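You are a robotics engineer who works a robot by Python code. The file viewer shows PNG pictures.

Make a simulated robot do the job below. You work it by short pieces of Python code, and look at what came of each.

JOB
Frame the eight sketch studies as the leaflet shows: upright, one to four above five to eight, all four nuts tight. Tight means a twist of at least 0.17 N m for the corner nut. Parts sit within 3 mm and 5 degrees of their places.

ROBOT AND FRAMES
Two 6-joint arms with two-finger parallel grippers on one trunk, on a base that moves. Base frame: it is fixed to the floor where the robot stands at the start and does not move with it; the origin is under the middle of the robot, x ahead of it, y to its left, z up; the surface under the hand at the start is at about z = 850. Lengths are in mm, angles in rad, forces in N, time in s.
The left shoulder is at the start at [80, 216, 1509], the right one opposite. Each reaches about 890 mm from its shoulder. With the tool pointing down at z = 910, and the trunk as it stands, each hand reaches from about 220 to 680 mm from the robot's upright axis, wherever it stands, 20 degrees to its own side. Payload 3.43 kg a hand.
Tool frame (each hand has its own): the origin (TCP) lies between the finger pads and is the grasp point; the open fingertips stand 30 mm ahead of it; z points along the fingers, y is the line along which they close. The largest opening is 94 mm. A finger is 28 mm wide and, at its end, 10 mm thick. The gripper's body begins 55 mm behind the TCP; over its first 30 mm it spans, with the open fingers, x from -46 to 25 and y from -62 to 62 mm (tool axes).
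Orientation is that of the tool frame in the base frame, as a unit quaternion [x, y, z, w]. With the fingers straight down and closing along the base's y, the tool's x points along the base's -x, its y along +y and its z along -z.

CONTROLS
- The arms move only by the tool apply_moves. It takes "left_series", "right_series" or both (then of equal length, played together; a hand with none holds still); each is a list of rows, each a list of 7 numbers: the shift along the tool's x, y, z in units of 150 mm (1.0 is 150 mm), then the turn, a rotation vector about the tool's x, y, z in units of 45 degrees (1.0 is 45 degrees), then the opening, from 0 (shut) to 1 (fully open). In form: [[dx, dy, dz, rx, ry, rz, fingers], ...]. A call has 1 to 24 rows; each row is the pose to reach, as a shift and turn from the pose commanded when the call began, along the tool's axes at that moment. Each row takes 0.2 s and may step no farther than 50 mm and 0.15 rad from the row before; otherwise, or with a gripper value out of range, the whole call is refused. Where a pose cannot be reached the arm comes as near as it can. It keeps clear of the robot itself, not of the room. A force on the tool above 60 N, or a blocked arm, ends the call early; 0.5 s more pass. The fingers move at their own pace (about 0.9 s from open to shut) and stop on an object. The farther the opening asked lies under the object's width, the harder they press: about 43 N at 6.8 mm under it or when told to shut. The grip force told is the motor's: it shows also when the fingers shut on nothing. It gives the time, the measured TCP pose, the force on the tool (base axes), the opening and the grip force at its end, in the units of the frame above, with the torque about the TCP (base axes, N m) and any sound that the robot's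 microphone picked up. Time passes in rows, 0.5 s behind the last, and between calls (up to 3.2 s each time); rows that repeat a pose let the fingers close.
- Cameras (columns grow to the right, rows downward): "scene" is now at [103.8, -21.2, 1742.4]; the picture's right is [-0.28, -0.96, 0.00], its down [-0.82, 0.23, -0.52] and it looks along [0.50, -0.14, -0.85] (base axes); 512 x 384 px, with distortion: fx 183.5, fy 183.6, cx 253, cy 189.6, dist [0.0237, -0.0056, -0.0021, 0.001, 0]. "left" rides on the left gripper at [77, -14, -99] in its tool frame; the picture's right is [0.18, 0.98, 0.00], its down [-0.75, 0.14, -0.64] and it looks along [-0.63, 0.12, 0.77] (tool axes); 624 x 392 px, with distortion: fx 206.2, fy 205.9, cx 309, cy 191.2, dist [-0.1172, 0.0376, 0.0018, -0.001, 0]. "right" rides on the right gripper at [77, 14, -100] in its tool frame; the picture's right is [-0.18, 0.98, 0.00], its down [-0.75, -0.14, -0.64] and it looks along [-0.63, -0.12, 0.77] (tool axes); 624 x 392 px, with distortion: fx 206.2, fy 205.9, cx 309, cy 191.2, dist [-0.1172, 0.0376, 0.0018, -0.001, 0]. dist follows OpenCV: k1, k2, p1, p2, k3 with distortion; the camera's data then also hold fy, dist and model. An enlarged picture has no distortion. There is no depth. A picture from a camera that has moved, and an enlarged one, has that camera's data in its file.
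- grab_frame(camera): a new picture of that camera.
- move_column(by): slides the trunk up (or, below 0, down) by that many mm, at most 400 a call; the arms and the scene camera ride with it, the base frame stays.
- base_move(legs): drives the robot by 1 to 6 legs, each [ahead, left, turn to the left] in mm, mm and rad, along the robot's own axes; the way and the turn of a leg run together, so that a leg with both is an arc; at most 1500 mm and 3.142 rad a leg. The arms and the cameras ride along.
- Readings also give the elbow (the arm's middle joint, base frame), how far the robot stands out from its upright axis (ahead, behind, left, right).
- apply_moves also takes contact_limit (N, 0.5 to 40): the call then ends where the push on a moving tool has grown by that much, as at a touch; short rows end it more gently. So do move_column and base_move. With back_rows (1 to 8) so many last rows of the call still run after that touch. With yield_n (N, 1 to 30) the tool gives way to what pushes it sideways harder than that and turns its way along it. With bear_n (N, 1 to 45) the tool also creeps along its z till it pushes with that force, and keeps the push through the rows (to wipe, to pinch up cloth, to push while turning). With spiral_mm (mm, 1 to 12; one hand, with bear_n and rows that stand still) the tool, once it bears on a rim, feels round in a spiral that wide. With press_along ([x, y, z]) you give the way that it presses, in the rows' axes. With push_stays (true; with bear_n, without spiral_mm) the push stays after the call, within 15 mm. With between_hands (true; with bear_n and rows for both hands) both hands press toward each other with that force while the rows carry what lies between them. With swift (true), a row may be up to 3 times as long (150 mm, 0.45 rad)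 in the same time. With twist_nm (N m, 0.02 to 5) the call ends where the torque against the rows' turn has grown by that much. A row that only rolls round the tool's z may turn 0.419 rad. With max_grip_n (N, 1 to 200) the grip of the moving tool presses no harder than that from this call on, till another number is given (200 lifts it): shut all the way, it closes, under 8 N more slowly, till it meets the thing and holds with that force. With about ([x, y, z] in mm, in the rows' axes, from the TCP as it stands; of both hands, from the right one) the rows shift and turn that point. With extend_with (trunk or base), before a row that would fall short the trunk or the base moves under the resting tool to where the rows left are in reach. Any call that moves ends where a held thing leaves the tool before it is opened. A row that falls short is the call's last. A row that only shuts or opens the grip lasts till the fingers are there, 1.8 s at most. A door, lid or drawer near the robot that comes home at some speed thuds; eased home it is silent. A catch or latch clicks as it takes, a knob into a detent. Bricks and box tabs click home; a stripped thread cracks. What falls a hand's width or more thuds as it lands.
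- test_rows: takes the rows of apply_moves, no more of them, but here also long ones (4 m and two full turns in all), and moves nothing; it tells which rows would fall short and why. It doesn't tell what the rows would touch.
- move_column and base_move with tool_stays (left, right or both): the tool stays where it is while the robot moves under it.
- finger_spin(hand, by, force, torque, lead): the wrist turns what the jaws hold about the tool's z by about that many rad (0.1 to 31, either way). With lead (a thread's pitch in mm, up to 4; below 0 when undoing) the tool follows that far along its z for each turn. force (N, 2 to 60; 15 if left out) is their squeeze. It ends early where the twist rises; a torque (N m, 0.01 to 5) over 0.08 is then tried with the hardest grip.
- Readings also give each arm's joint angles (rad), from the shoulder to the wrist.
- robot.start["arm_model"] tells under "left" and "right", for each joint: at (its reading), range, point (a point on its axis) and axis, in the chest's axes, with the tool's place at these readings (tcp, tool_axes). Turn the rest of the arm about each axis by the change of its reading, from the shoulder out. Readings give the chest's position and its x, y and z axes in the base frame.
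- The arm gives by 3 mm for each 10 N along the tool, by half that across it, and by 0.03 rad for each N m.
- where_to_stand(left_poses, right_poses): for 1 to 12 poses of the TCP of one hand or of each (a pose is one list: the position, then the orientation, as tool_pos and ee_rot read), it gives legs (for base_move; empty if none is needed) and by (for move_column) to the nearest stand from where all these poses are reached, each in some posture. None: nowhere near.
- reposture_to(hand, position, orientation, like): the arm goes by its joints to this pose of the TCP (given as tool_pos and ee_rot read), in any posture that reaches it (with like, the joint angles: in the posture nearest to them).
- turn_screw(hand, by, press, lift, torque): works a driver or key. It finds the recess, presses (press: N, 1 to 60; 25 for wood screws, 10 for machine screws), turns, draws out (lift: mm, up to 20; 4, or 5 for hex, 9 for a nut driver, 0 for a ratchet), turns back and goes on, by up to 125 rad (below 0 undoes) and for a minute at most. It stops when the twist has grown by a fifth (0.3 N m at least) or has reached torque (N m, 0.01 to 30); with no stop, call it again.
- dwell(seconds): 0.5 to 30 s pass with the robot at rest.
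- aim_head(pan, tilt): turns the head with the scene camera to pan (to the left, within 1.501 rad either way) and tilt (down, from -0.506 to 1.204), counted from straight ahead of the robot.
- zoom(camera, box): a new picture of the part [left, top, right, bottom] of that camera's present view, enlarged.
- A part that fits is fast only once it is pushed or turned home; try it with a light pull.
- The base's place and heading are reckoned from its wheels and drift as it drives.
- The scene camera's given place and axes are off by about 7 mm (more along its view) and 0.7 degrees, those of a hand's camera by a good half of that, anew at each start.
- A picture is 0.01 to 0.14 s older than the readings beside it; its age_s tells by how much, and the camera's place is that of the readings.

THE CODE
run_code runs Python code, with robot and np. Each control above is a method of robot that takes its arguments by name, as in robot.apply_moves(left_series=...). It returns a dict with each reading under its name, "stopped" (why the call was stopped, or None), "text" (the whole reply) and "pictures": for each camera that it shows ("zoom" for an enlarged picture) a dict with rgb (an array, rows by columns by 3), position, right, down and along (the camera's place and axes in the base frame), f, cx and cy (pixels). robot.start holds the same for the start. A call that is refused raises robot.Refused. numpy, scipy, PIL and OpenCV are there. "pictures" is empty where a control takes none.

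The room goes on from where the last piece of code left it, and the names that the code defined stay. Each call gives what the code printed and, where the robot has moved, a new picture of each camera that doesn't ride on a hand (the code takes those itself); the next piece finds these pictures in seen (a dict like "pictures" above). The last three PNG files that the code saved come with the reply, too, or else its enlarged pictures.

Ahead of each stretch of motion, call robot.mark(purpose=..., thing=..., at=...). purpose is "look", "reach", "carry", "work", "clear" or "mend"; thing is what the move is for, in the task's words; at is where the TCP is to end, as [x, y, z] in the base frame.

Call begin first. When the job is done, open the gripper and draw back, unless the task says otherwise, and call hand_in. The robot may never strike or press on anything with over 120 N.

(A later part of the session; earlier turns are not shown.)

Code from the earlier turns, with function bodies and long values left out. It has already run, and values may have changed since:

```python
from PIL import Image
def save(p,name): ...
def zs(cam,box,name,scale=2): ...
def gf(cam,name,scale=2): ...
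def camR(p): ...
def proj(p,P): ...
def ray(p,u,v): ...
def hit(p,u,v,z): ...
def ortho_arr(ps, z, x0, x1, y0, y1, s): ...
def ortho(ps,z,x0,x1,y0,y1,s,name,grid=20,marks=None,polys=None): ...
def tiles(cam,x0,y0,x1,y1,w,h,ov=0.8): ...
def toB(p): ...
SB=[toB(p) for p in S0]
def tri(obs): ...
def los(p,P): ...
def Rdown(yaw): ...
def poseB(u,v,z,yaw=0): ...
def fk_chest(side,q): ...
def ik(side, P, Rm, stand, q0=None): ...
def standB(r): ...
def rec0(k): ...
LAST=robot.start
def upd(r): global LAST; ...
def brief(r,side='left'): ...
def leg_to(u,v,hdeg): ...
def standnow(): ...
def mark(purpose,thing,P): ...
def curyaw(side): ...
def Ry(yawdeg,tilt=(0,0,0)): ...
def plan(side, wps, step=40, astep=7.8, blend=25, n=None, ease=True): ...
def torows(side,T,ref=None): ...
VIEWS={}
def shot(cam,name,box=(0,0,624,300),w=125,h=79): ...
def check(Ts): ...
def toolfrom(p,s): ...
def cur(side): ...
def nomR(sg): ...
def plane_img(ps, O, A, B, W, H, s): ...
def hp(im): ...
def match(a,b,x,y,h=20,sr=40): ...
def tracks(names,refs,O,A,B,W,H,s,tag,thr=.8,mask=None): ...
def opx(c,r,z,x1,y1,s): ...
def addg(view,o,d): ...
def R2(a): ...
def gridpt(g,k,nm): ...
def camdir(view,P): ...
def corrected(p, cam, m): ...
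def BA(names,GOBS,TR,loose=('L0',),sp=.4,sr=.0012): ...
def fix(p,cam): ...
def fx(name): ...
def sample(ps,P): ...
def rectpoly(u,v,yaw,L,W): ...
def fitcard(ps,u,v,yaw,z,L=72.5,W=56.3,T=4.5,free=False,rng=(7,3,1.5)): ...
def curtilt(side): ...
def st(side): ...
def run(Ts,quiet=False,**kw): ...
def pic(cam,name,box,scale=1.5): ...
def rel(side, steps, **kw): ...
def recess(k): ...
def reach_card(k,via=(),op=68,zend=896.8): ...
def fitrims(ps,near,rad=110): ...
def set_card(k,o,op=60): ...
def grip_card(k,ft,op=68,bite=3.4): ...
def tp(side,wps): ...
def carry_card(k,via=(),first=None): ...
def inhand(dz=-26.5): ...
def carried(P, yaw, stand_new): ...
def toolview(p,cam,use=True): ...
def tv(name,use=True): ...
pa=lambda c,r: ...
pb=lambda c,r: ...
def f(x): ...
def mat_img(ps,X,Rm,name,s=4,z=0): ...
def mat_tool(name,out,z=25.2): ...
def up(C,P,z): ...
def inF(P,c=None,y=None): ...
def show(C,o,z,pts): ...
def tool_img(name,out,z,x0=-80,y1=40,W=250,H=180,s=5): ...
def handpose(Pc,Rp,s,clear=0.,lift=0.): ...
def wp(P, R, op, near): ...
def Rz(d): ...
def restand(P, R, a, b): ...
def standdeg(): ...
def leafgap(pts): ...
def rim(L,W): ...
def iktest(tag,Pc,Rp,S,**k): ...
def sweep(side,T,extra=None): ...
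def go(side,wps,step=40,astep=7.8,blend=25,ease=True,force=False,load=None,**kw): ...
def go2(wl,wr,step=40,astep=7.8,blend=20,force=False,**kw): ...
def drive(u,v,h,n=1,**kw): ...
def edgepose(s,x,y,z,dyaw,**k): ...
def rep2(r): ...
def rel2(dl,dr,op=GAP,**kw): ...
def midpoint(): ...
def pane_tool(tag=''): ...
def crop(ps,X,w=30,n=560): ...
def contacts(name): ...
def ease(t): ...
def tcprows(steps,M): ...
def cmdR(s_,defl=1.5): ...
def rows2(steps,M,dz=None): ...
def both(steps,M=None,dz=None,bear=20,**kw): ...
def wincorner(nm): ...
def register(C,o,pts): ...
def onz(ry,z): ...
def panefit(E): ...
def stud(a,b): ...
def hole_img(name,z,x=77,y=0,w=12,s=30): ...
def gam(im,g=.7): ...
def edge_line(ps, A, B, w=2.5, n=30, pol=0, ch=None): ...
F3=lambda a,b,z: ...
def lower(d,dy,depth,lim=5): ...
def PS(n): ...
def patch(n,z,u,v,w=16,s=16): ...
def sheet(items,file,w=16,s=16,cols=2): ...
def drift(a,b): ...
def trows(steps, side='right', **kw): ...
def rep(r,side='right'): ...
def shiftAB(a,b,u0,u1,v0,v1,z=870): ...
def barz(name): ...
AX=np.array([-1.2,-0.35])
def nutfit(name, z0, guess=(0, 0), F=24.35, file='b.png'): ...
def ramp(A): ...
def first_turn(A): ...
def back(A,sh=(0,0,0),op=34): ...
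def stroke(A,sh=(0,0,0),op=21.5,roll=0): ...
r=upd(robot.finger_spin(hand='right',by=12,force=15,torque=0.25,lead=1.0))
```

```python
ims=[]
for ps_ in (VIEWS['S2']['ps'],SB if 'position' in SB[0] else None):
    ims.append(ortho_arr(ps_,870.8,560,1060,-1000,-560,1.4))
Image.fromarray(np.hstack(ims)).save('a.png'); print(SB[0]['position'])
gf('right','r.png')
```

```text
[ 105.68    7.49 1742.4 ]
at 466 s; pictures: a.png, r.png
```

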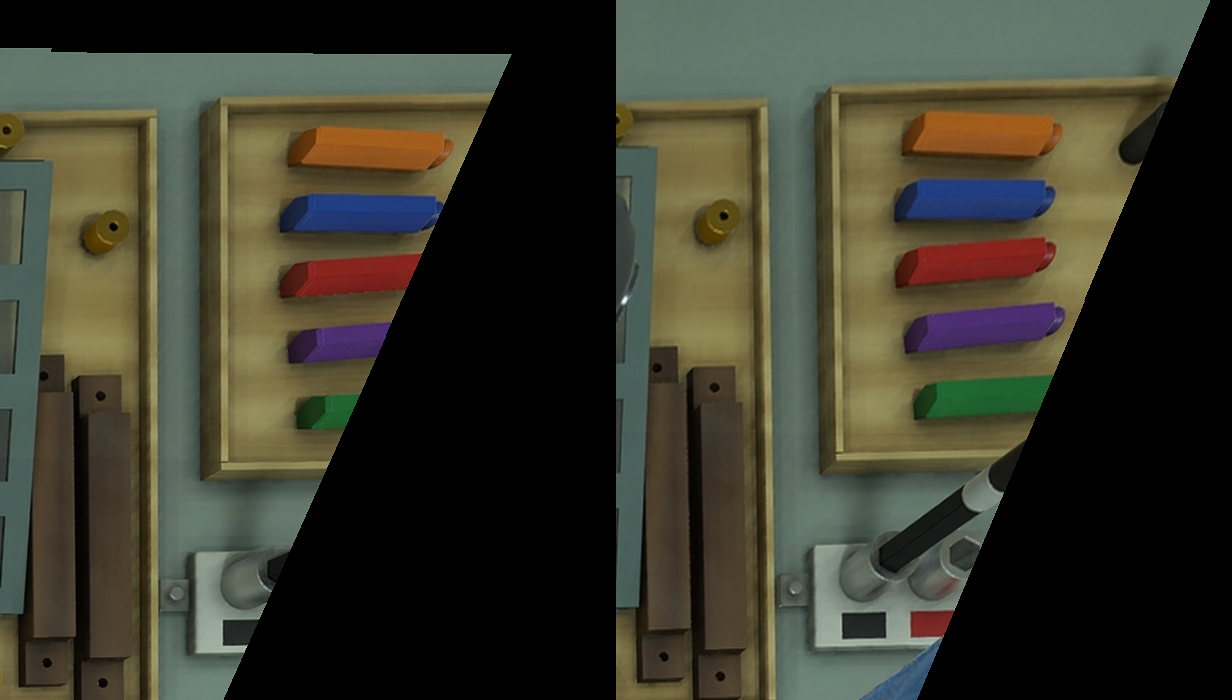

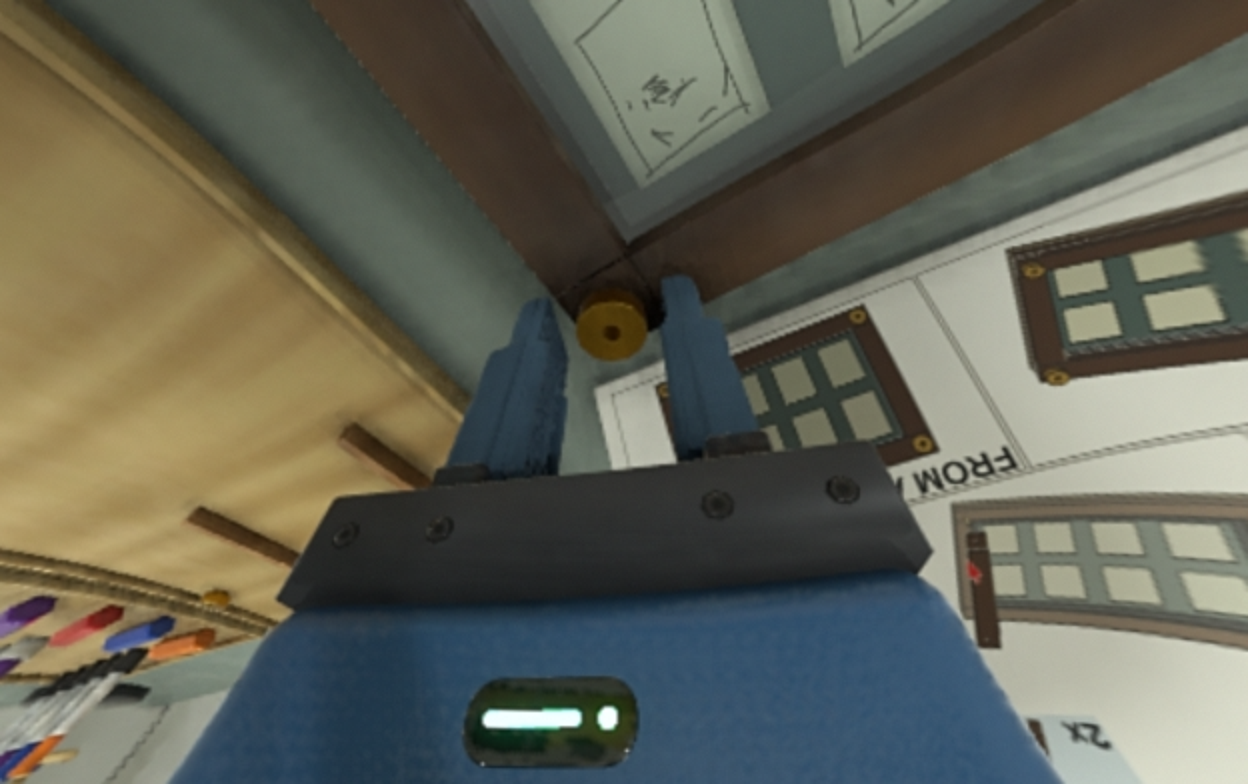

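```python
P,_=cur('right')
W=[(P[0]-2,P[1]-3,952,-18,36),(785,-250,950,15,36),(887,-634,935,90,36),(887,-634,916,90,36)]
mark('reach','nut',(887,-634,916))
r=go('right',W,step=42,astep=8.3,blend=40); rep(r)
shot('right','R',(170,30,450,250),70,44)
zt=cur('right')[0][2]
Image.fromarray(hole_img('R',zt-871.5,x=0,y=0,w=45,s=11)).save('a.png')
```

```text
t=470.6 right [ 889.4 -635.   913.6] yaw 90.1 tilt [0.1 0.1] F [-0.3  0.1 -0.1] gap 36.4 grip 0.1 
t=470.6 right [ 889.4 -635.   913.6] yaw 90.1 j7 -120 F [-0.3  0.1 -0.1] T [ 0.03 -0.06  0.02] gap 36.4 grip 0.1
at 471 s; pictures: scene, a.png
```

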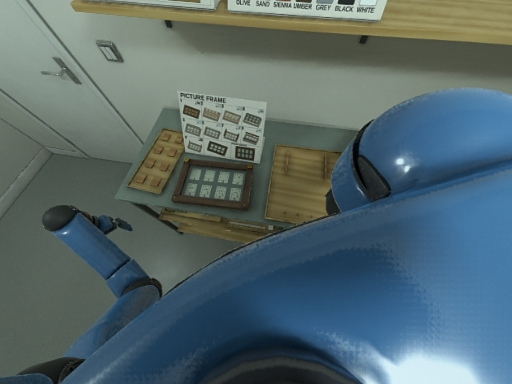

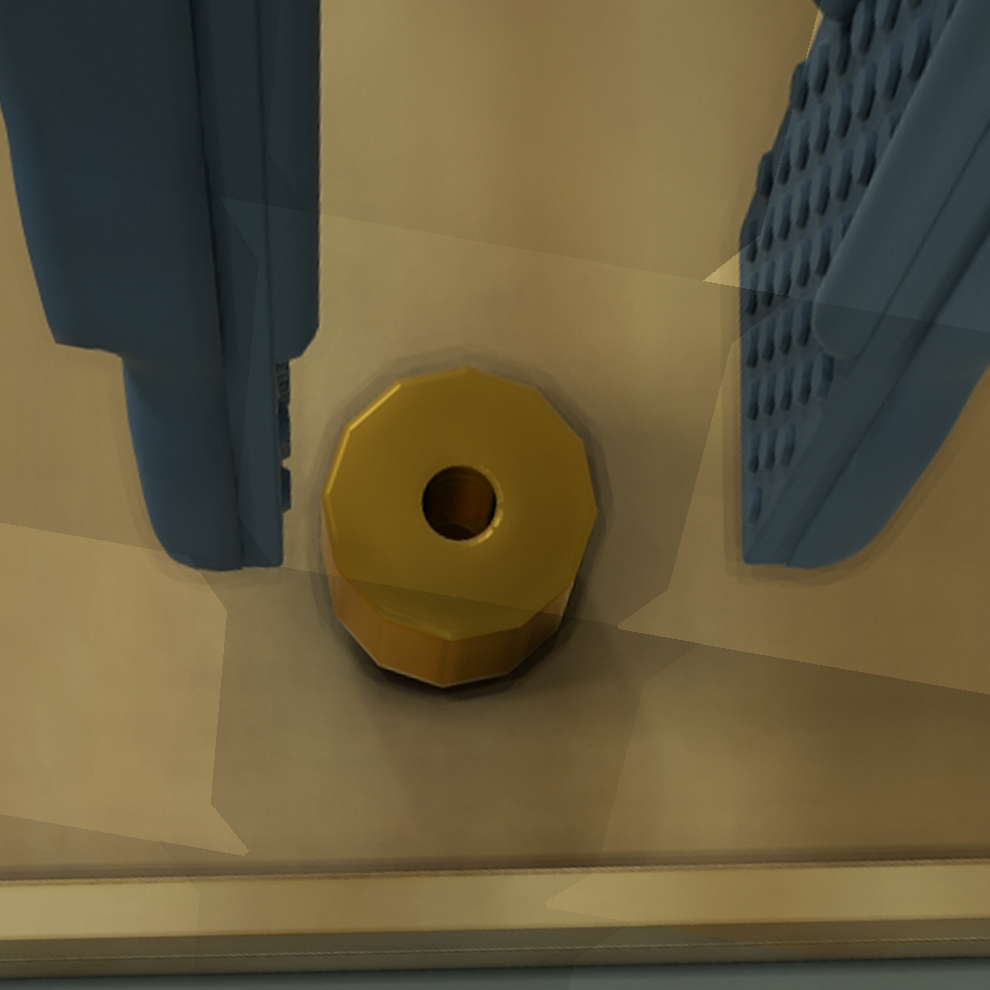

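```python
X,a=nutfit('R',43,(0.3,3.1),file='a.png')
d=X[:2]-AX; dz=X[2]-20.0
assert abs(d).max()<5 and 20<dz<27
mark('reach','nut',(886,-636.5,891))
r=trows([(d[0]*.5,d[1]*.5,4,a*.5,35),(d[0],d[1],10,a,34),(d[0],d[1],dz-6,a,34),(d[0],d[1],dz-1.5,a,34),(d[0],d[1],dz,a,34)],contact_limit=4)
shot('right','R',(170,30,450,250),70,44)
X,a=nutfit('R',20,(-1.2,-.3))
```

```text
nut top [ 0.28  3.29 43.07] off axis [1.48 3.64] roll to flats -11.0 score -0.57
t=472.0 right [ 886.6 -636.6  890.2] yaw 101.4 j7 -132 F [ 0.6 -0.  -0.1] T [-0.01 -0.01  0.03] gap 34.4 grip 0.0 
nut top [-1.53  0.2  20.26] off axis [-0.33  0.55] roll to flats 0.1 score -0.57
at 472 s; pictures: scene, a.png, b.png
```

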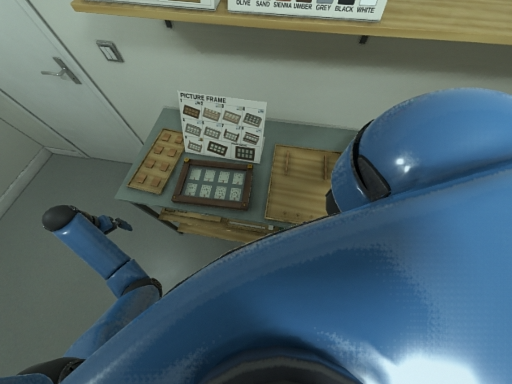

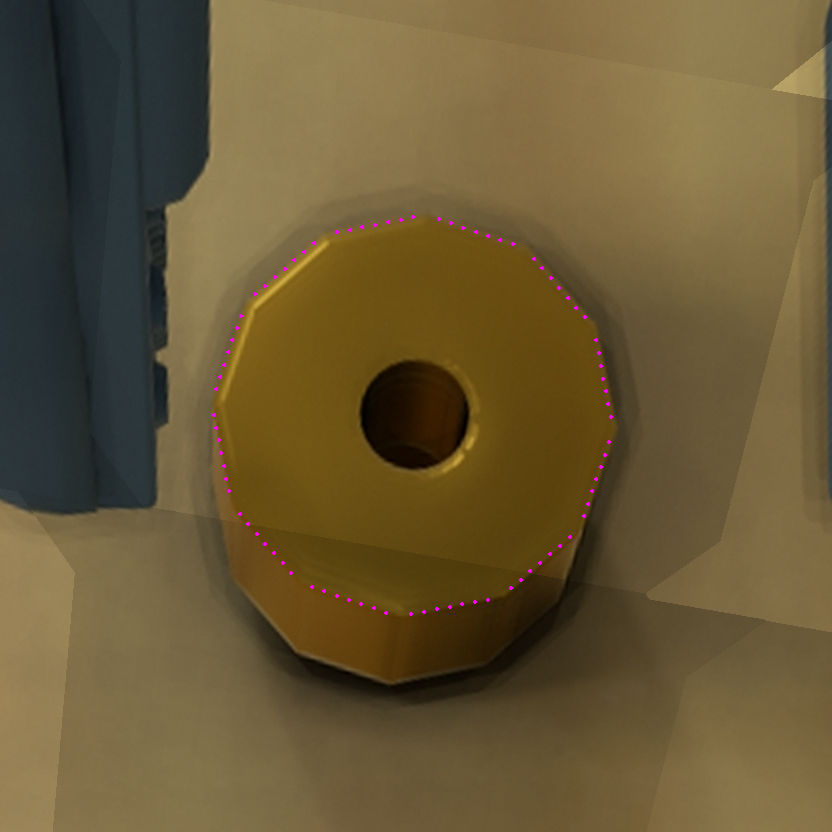

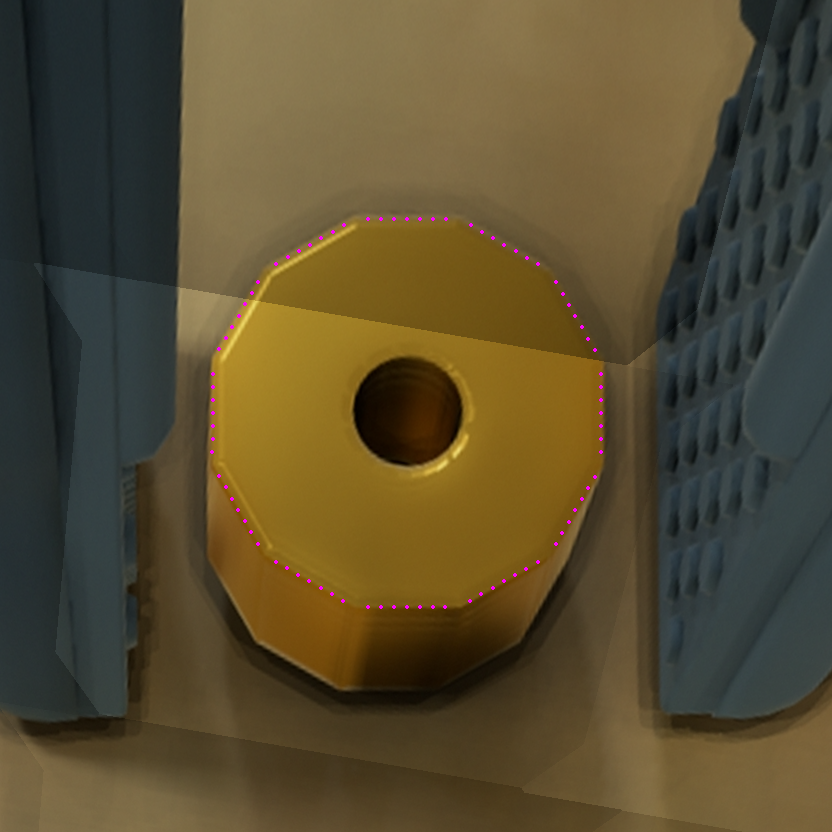

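```python
r=trows([(-.1,.4,0,0,29)]+[(-.1,.4,0,0,0)]*3)
assert 22.5<r['right_finger_gap']<24.6
P,_=cur('right')
W=[(P[0]-2,P[1]+2,935,101.4,0),(710,-290,950,160,0),(566.3,-99.3,954,204,0)]
T=plan('right',W,42,8.3,40); print(len(T),check({'right':T}),sweep('right',T))
mark('carry','nut',(566.3,-99.3,954))
r=go('right',W,step=42,astep=8.3,blend=40); rep(r)
shot('right','R',(170,30,450,250),70,44)
zt=cur('right')[0][2]
Image.fromarray(hole_img('R',zt-899,x=0,y=0,w=30,s=16)).save('a.png')
Image.fromarray(hole_img('R',zt-888.5,x=0,y=0,w=30,s=16)).save('c.png')
X,a=nutfit('R',20,(-1.2,-.3))
```

```text
t=473.1 right [ 886.3 -636.5  890.5] yaw 101.4 j7 -132 F [ 0.2 -0.2 -0.6] T [-0.02  0.02 -0.02] gap 23.2 grip 43.1 
17 every row is in reach 163.60742829398927
t=477.0 right [566.1 -98.5 953.5] yaw 203.8 tilt [-0.1 -0.2] F [-0.  -0.7 -0.4] gap 23.2 grip 43.3 
t=477.0 right [566.1 -98.5 953.5] yaw 203.8 j7 -149 F [-0.  -0.7 -0.4] T [0.   0.03 0.  ] gap 23.2 grip 43.3 
nut top [-1.75 -0.3  20.99] off axis [-0.55  0.05] roll to flats -0.7 score -0.46
at 477 s; pictures: scene, a.png, c.png, b.png
```

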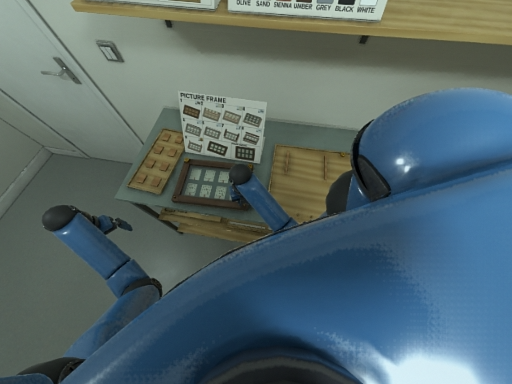

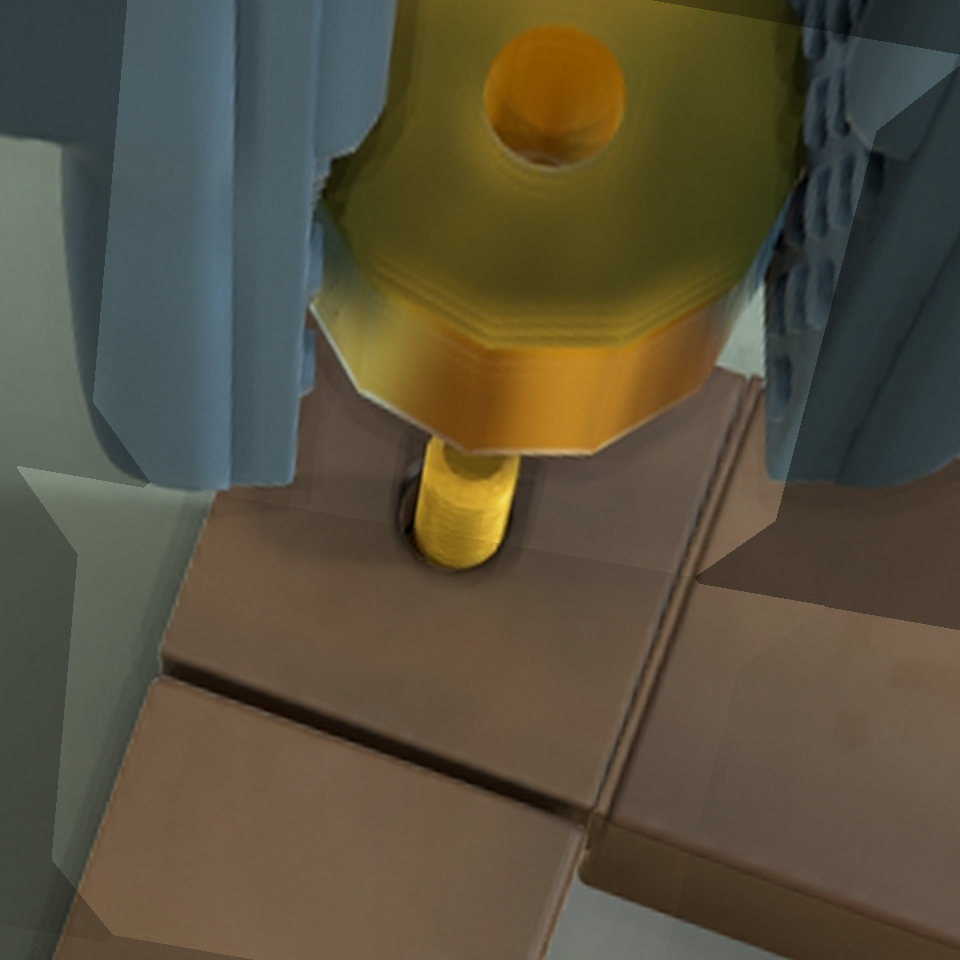

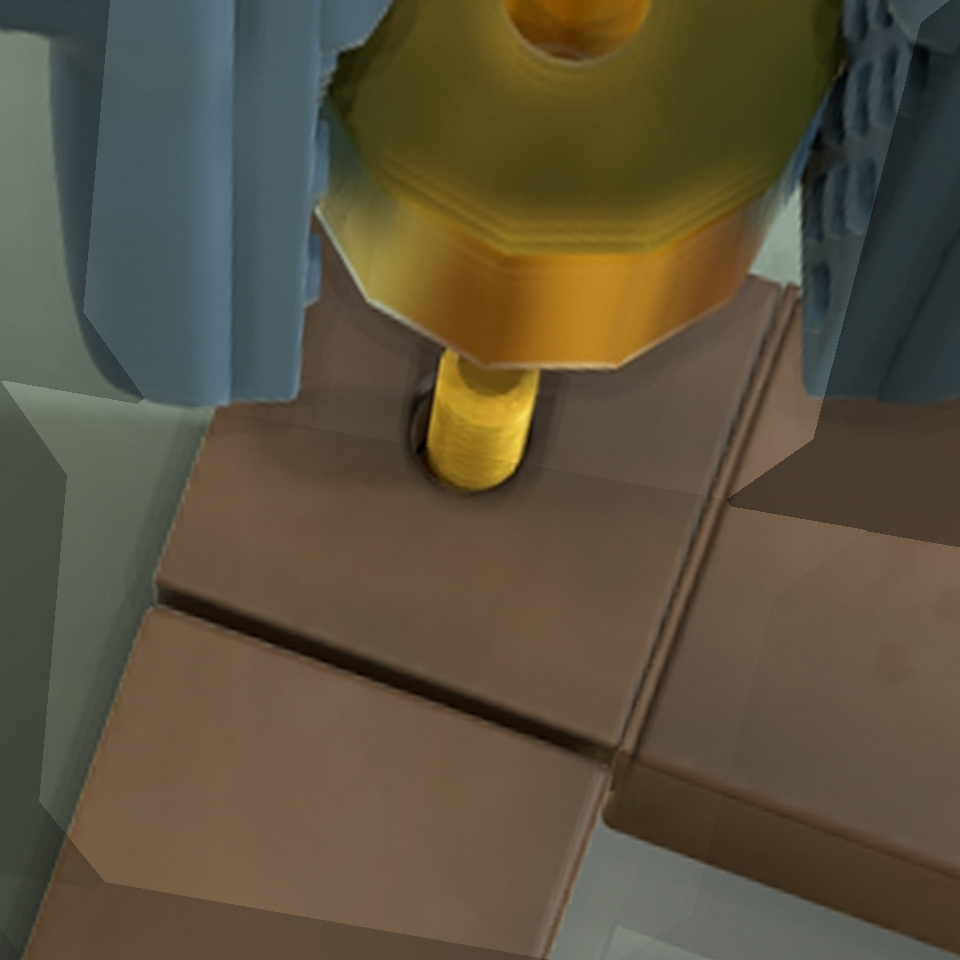

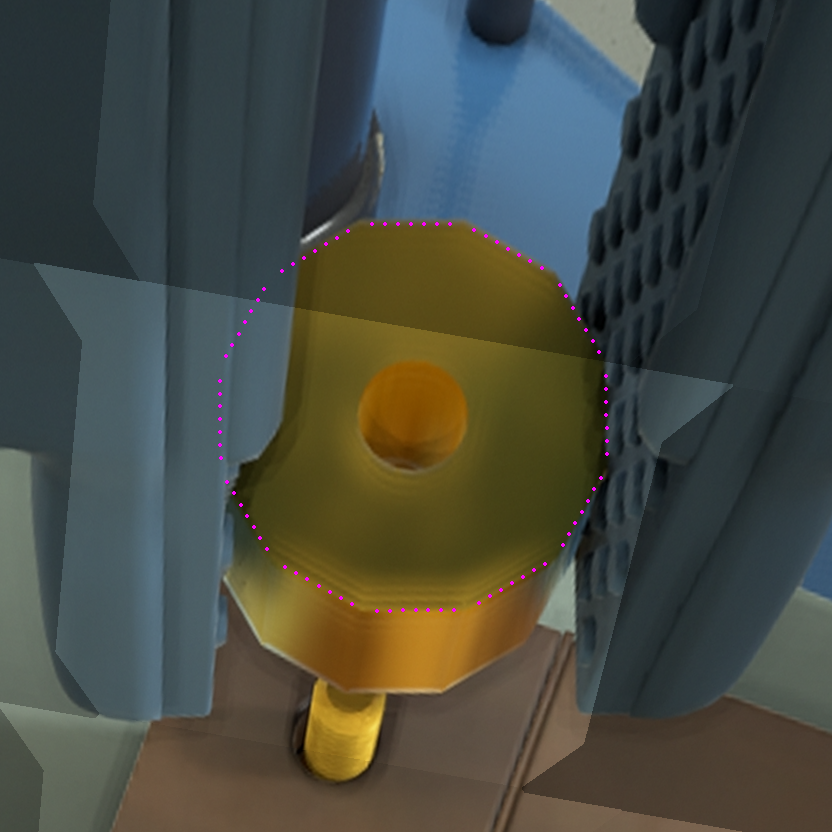

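```python
mark('carry','nut',(564.6,-100.3,926))
r=trows([(-1.9,.35,z,0,0) for z in (4,11,17,21,23.5,26,28,29.5,31)],contact_limit=4)
shot('right','R',(170,30,450,250),70,44)
Image.fromarray(hole_img('R',38.5,x=5,y=0,w=32,s=16)).save('c.png')
```

```text
t=478.9 right [566.3 -98.7 931.4] yaw 203.8 j7 -149 F [-0.6 -0.6 -0.5] T [-0.01  0.03  0.02] gap 23.2 grip 42.9 ["stopped in row 7 (right hand): the force on the tool changed by as much as was asked; the commanded pose now lies on the row's line, as far along as the tool got"]
at 479 s; pictures: scene, c.png
```

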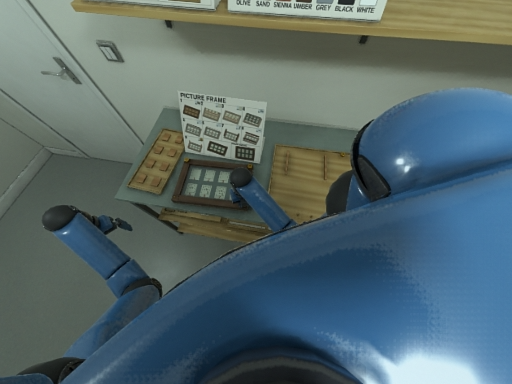

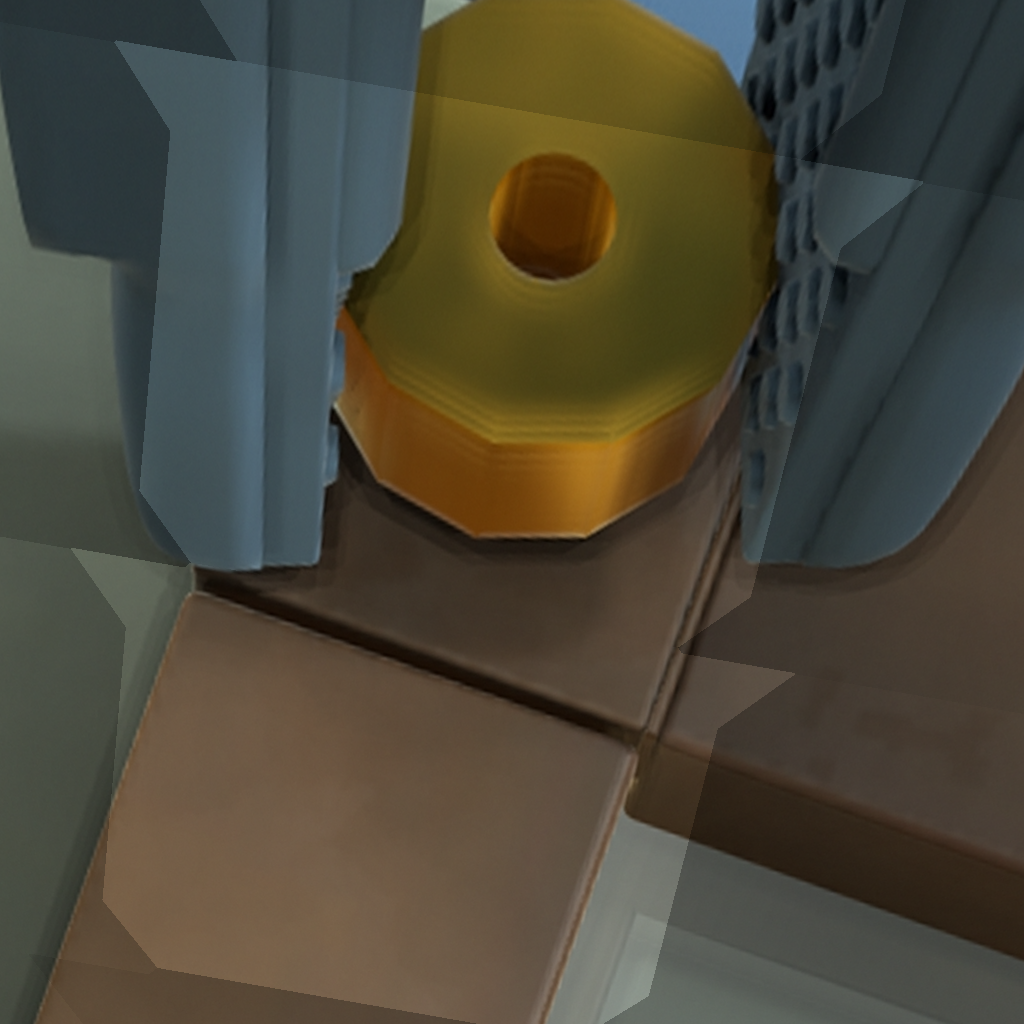

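```python
r=trows([(-.8,.1,0,0,0),(-1.6,.2,0,0,0)]+[(-1.6,.2,0,0,0)]*4,bear_n=4)
shot('right','R',(170,30,450,250),70,44)
Image.fromarray(hole_img('R',38.5,x=5,y=0,w=32,s=16)).save('c.png')
```

```text
t=480.4 right [565.7 -98.5 925.7] yaw 203.8 j7 -149 F [3.6 0.3 3.8] T [-0.01  0.03  0.05] gap 23.2 grip 43.0
at 480 s; pictures: scene, c.png
```

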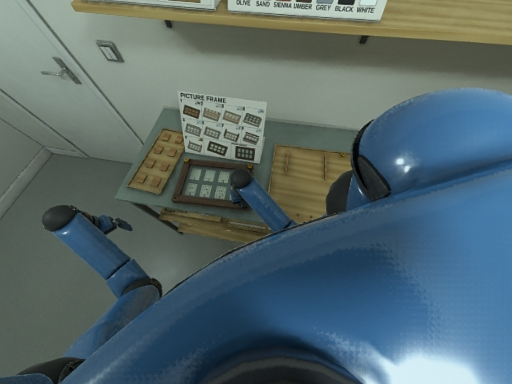

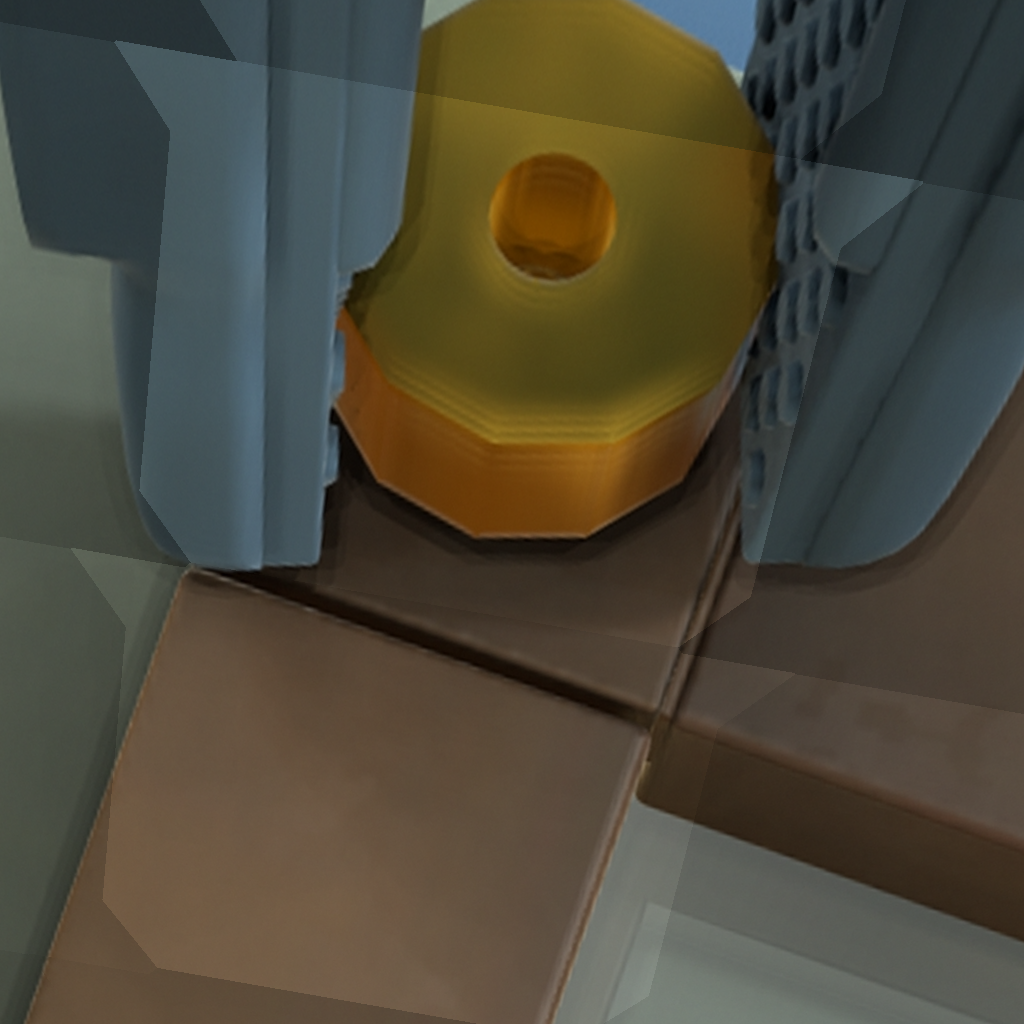

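```python
mark('work','nut',(566,-98.7,923))
r=trows([(.7,-.2,0,0,0)]+[(.7,-.2,0,a,0) for a in ramp(306)],bear_n=4,twist_nm=0.1)
assert not r['stopped']
r=back(300,(0,0,-2.8))
shot('right','R',(170,30,450,250),70,44)
X,a=nutfit('R',20,(-1.2,-.3))
```

```text
t=484.5 right [565.2 -98.4 924.5] yaw -102.2 j7 157 F [ 0.4 -0.4  3.2] T [-0.02 -0.02  0.04] gap 23.2 grip 43.0 
t=488.6 right [564.8 -98.7 925. ] yaw 198.0 j7 -143 F [-0.5  1.  -0.8] T [-0.02  0.02 -0.05] gap 34.5 grip 0.1 
nut top [-0.76  0.39 19.89] off axis [0.44 0.74] roll to flats -0.6 score -0.60
at 489 s; pictures: scene, b.png
```

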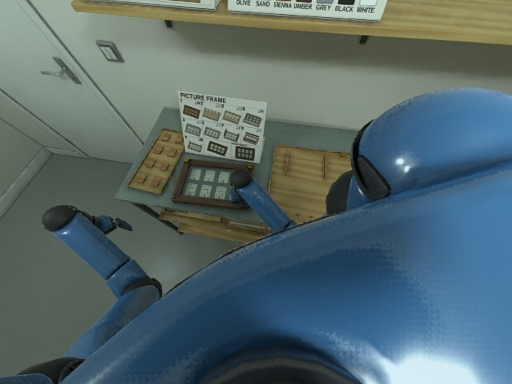

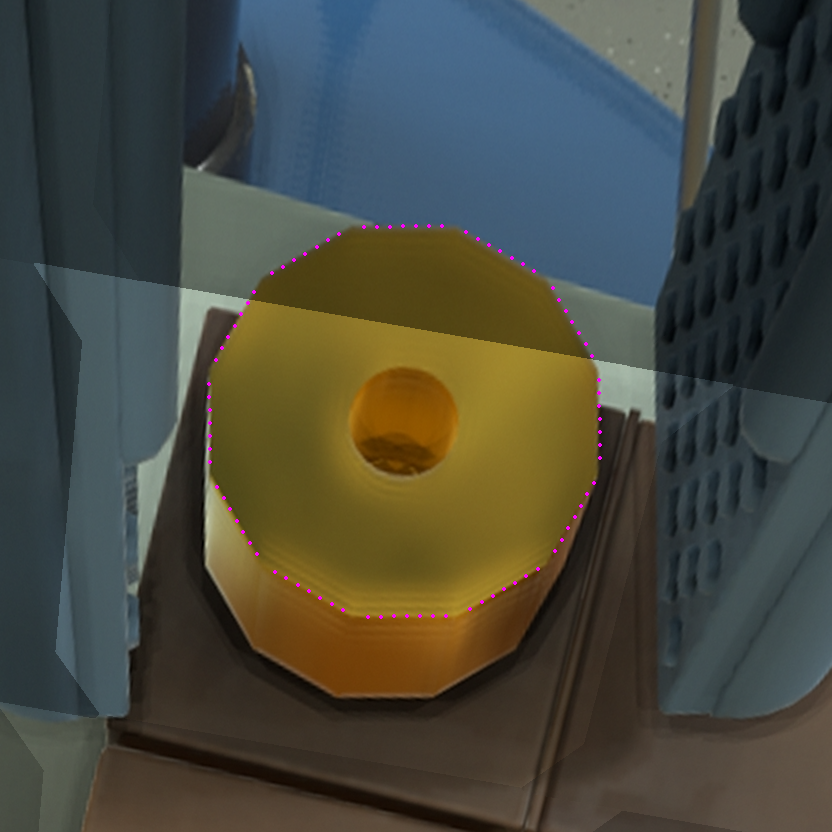

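```python
for i in range(3):
    r=stroke(300,(.3,.45,-.3) if i==0 else (0,0,0))
    if r['stopped']: break
    r=back(300 if i<2 else 180)
shot('right','R',(170,30,450,250),70,44)
X,a=nutfit('R',20,(-1.2,-.3))
```

```text
t=493.0 right [565.6 -97.6 925.5] yaw -102.3 j7 157 F [0.5 2.3 0.8] T [0.03 0.08 0.01] gap 23.6 grip 12.5 
t=497.3 right [566.7 -98.6 926.8] yaw 197.9 j7 -143 F [0.2 0.2 0.5] T [-0.02  0.05  0.01] gap 33.7 grip 0.0 
t=501.5 right [565.4 -97.9 925. ] yaw -102.6 j7 157 F [-1.2  1.2  0.7] T [0.07 0.06 0.02] gap 23.8 grip 12.4 
t=505.5 right [566.  -98.5 924.6] yaw 198.0 j7 -143 F [-0.6  0.   0.5] T [ 0.01  0.01 -0.04] gap 33.8 grip 0.0 
t=509.8 right [565.5 -98.4 924.3] yaw -102.7 j7 157 F [0.3 2.6 1.6] T [ 0.02 -0.07  0.03] gap 23.5 grip 12.1 
t=512.9 right [ 564.5 -100.6  924.9] yaw 77.8 j7 -23 F [0.3 1.3 0.4] T [-0.01  0.02  0.  ] gap 33.9 grip 0.2 
nut top [-1.35  0.16 20.79] off axis [-0.15  0.51] roll to flats 0.0 score -0.58
at 513 s; pictures: scene, b.png
```

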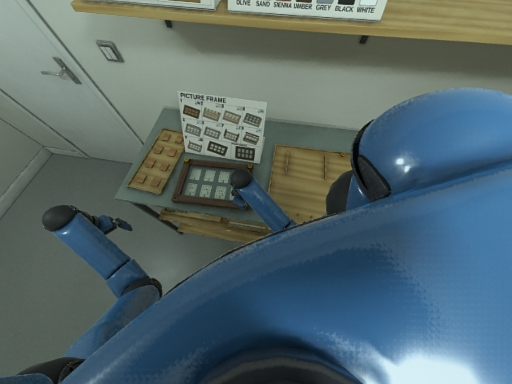

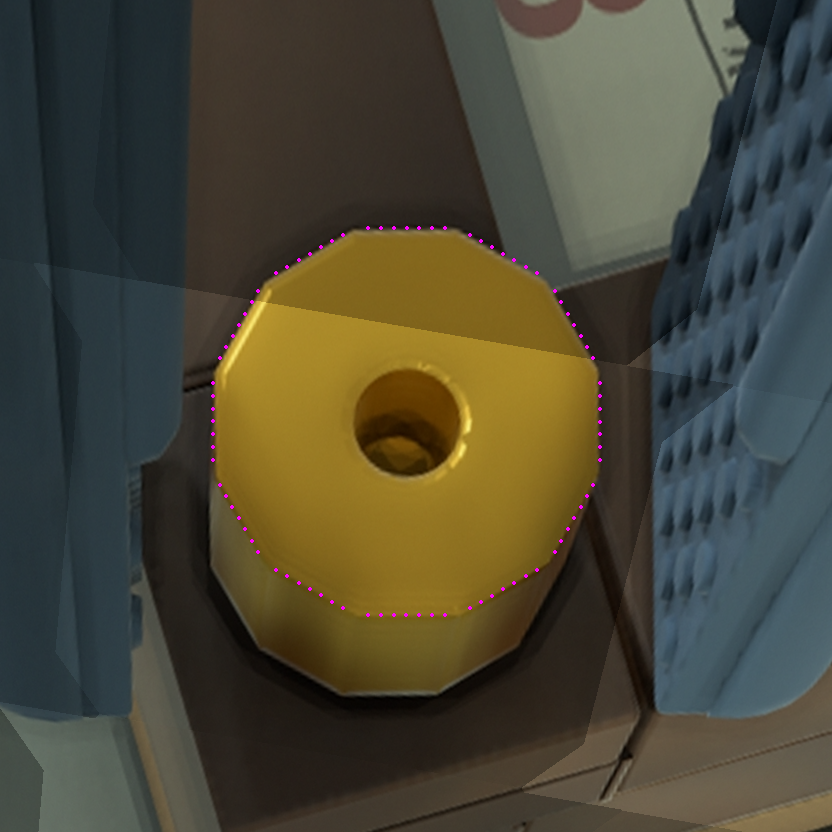

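```python
r=upd(robot.finger_spin(hand='right',by=10,force=15,torque=0.25,lead=1.0)); rep(r)
shot('right','R',(170,30,450,250),70,44)
X,a=nutfit('R',20,(-1.2,-.3))
shot('scene','S1',(150,130,400,230),60,45)
print('frame near-left',shiftAB('S0','S1',530,640,130,240),'frame mid',shiftAB('S0','S1',660,740,80,200))
ortho(PS('S1'),870.8,860,1020,-680,-400,3.5,'a.png')
```

```text
t=542.4 right [565.  -98.1 922.2] yaw -35.0 j7 90 F [-0.3 -0.1  0.5] T [ 0.02 -0.02  0.02] gap 37.3 grip 0.1 ['fingers rolled: 5.096', 'strokes: 4', 'stopped: the twist at the wrist rose to the torque asked for']
nut top [-0.69 -0.33 19.93] off axis [0.51 0.02] roll to flats -1.0 score -0.59
frame near-left (0.45, -0.65, 0.69) frame mid (0.64, -0.64, 0.5)
at 542 s; pictures: scene, b.png, a.png
```

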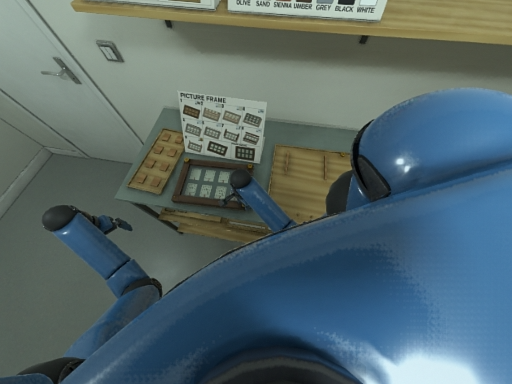

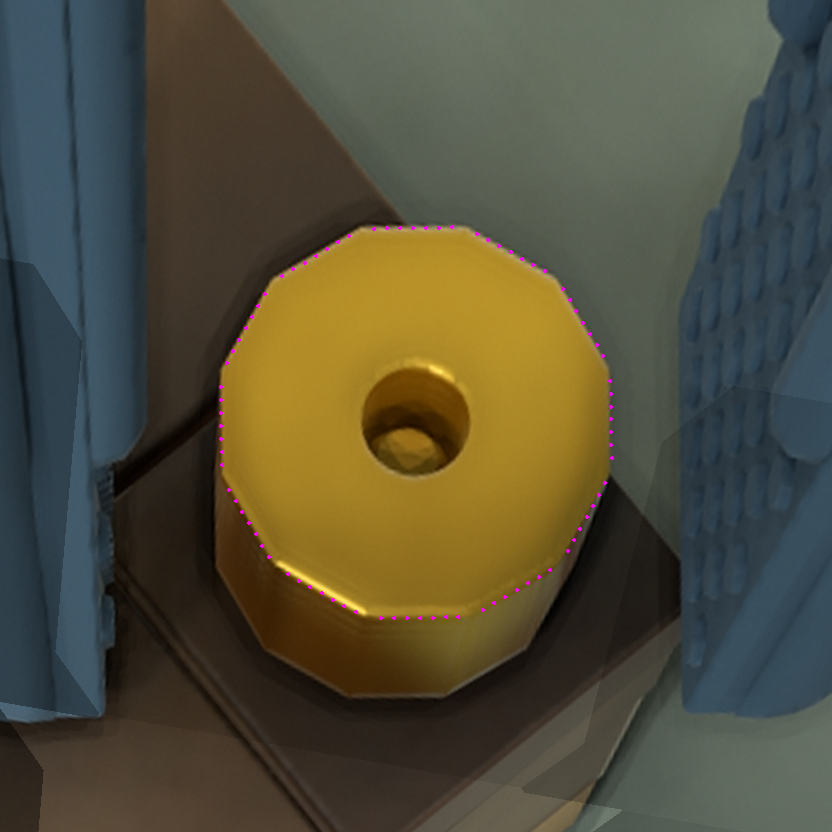

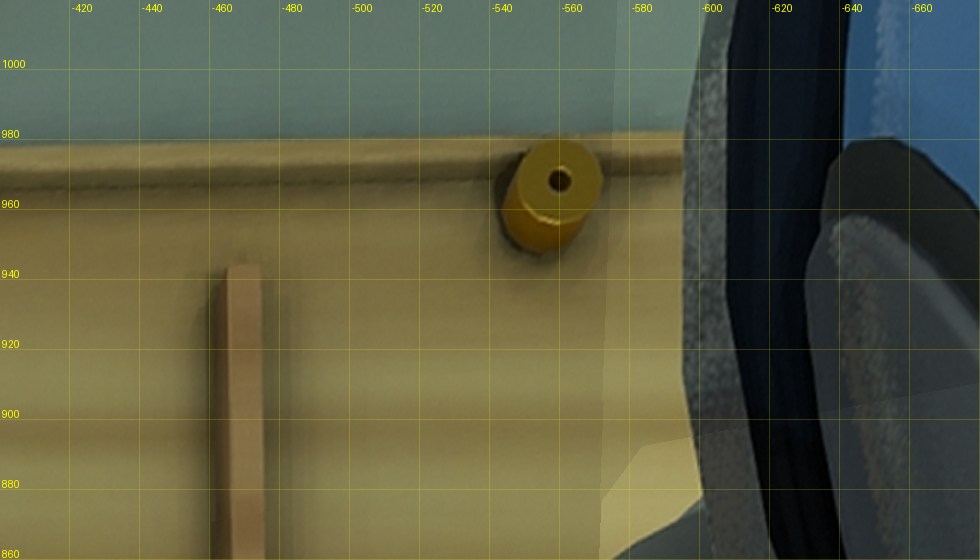

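```python
P,_=cur('right')
for zend in (945,915,889):
    W=[(P[0]+2,P[1]-2,950,-35,36),(720,-270,950,-20,36),(954.5,-557.5,947,1.5,36),(954.5,-557.5,zend,1.5,36)]
    T=plan('right',W,42,8.3,40); print(zend,len(T),check({'right':T}),sweep('right',T))
print(standdeg(),LAST['chest position'])
for cz in (1429,1400,1390):
    s_=(*standnow()[:3],cz)
    for P_ in ((954.5,-557.5,889),(545,231,920),(545,231,955),(650,-130,945)):
        q,e,el=ik('right',P_,Ry(0 if P_[0]>900 else 90),s_); print(cz,P_,round(e,1),q.round(2))
```

```text
945 16 every row is in reach 145.37507007106012
915 17 every row is in reach 145.23894437822
889 17 right hand would fall short: row 17 (row 17: the arm is stretched; short by 9.0 mm and 0.0 rad; the last pose is in reach with the trunk moved by -150.0 mm; with extend_with the robot looks for a place from which the rows are in reach) 145.42378444736238
(np.float64(186.77799104332016), np.float64(-238.35197096273697), np.float64(41.89876279650478)) [117.5, -279.0, 1430.0]
1429 (954.5, -557.5, 889) 4.4 [ 1.09  0.96  0.    0.22 -0.   -1.16 -0.36]
1429 (545, 231, 920) 0.0 [-0.58  0.81  0.    0.62  0.   -1.43 -0.26]
1429 (545, 231, 955) 0.0 [-0.58  0.77  0.    0.8   0.   -1.58 -0.26]
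1429 (650, -130, 945) 0.0 [ 0.04 -0.02  0.    1.97  0.   -1.95 -0.88]
1400 (954.5, -557.5, 889) 0.0 [ 1.09  0.86  0.    0.52 -0.   -1.38 -0.36]
1400 (545, 231, 920) 0.0 [-0.58  0.78  0.    0.78  0.   -1.55 -0.26]
1400 (545, 231, 955) 0.0 [-0.58  0.76  0.    0.91  0.   -1.67 -0.26]
1400 (650, -130, 945) 6.6 [ 0.04 -0.01  0.    2.05  0.   -2.01 -0.88]
1390 (954.5, -557.5, 889) 0.0 [ 1.09  0.84  0.    0.6  -0.   -1.43 -0.36]
1390 (545, 231, 920) 0.0 [-0.58  0.77  0.    0.82  0.   -1.59 -0.26]
1390 (545, 231, 955) 0.0 [-0.58  0.76  0.    0.94  0.   -1.71 -0.26]
1390 (650, -130, 945) 12.2 [ 0.04 -0.02  0.    2.08  0.   -2.01 -0.88]
at 542 s; pictures: scene
```

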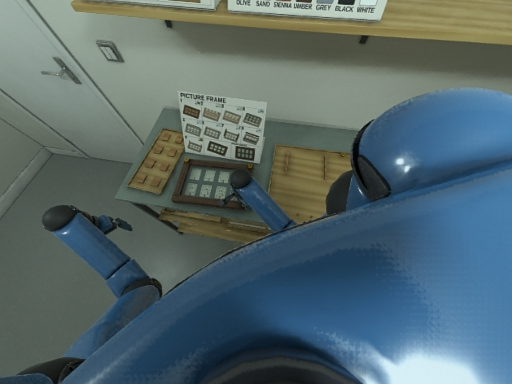

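```python
W=[(P[0]+2,P[1]-2,950,-35,36),(720,-270,950,-20,36),(954.5,-557.5,947,1.5,36)]
mark('reach','nut',(954.5,-557.5,915))
r=go('right',W,step=42,astep=8.3,blend=40)
r=upd(robot.move_column(by=-32)); rep(r)
shot('right','R',(170,30,450,250),70,44)
zt=cur('right')[0][2]
Image.fromarray(hole_img('R',zt-871,x=0,y=0,w=40,s=12)).save('a.png')
```

```text
t=546.2 right [ 955.4 -558.2  950.4] yaw 1.9 tilt [-0.1 -0.1] F [0.4 0.4 0.8] gap 36.2 grip 0.1 
t=547.3 right [ 956.1 -558.2  916.5] yaw 1.8 j7 -23 F [-0.7 -0.4 -0.2] T [ 0.03 -0.03 -0.02] gap 36.2 grip 0.1
at 547 s; pictures: scene, a.png
```

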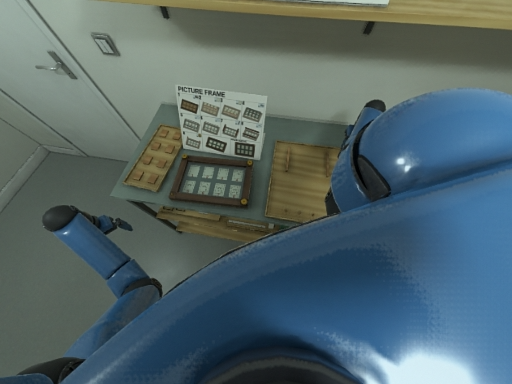

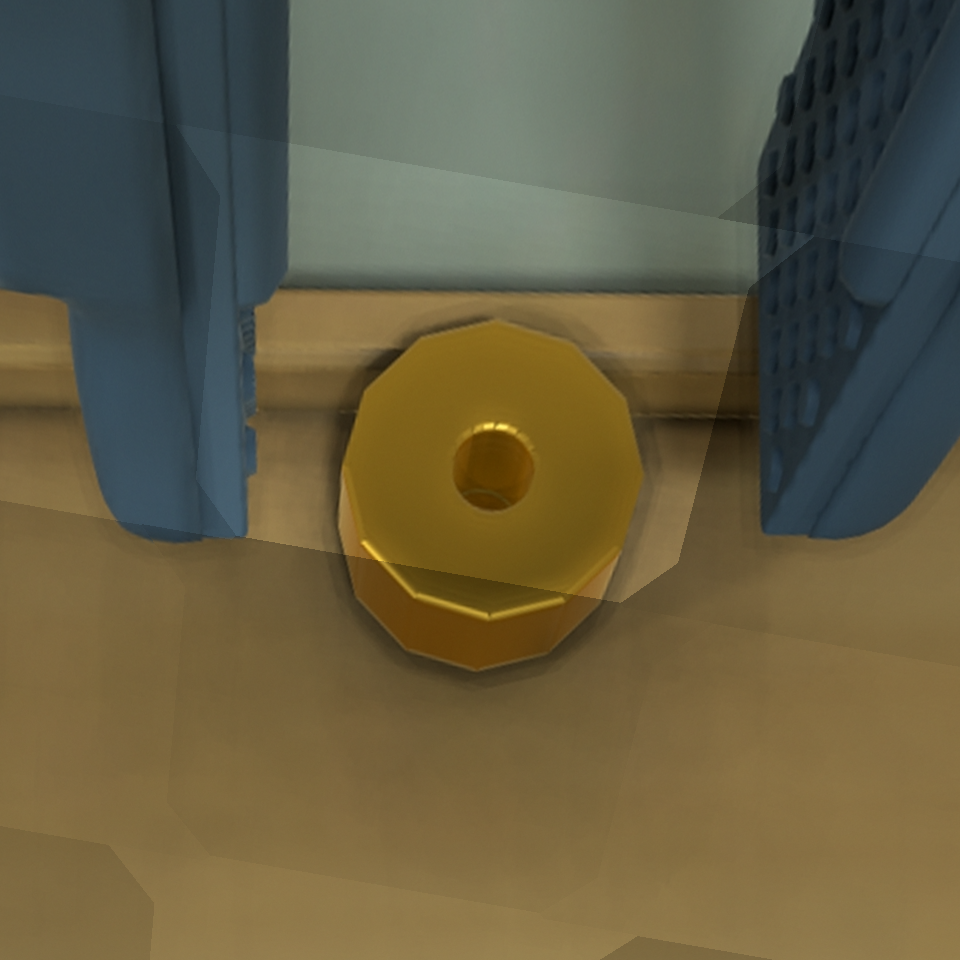

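```python
mark('reach','nut',(953.4,-559,891))
r=trows([(1.5,-.5,4,.3,34),(2.9,-1.0,10,.5,34),(2.9,-1.0,17,.5,34),(2.9,-1.0,21,.5,34),(2.9,-1.0,24.3,.5,34),(2.9,-1.0,25.5,.5,34)],contact_limit=4)
shot('right','R',(170,30,450,250),70,44)
X,a=nutfit('R',20,(-3.6,-.3))
```

```text
t=549.0 right [ 952.9 -558.6  890.6] yaw 1.3 j7 -22 F [ 1.1  0.2 -0.5] T [ 0.02 -0.01 -0.02] gap 34.2 grip 0.0 
nut top [-2.95 -0.39 18.69] off axis [-1.75 -0.04] roll to flats -14.5 score -0.59
at 549 s; pictures: scene, b.png
```

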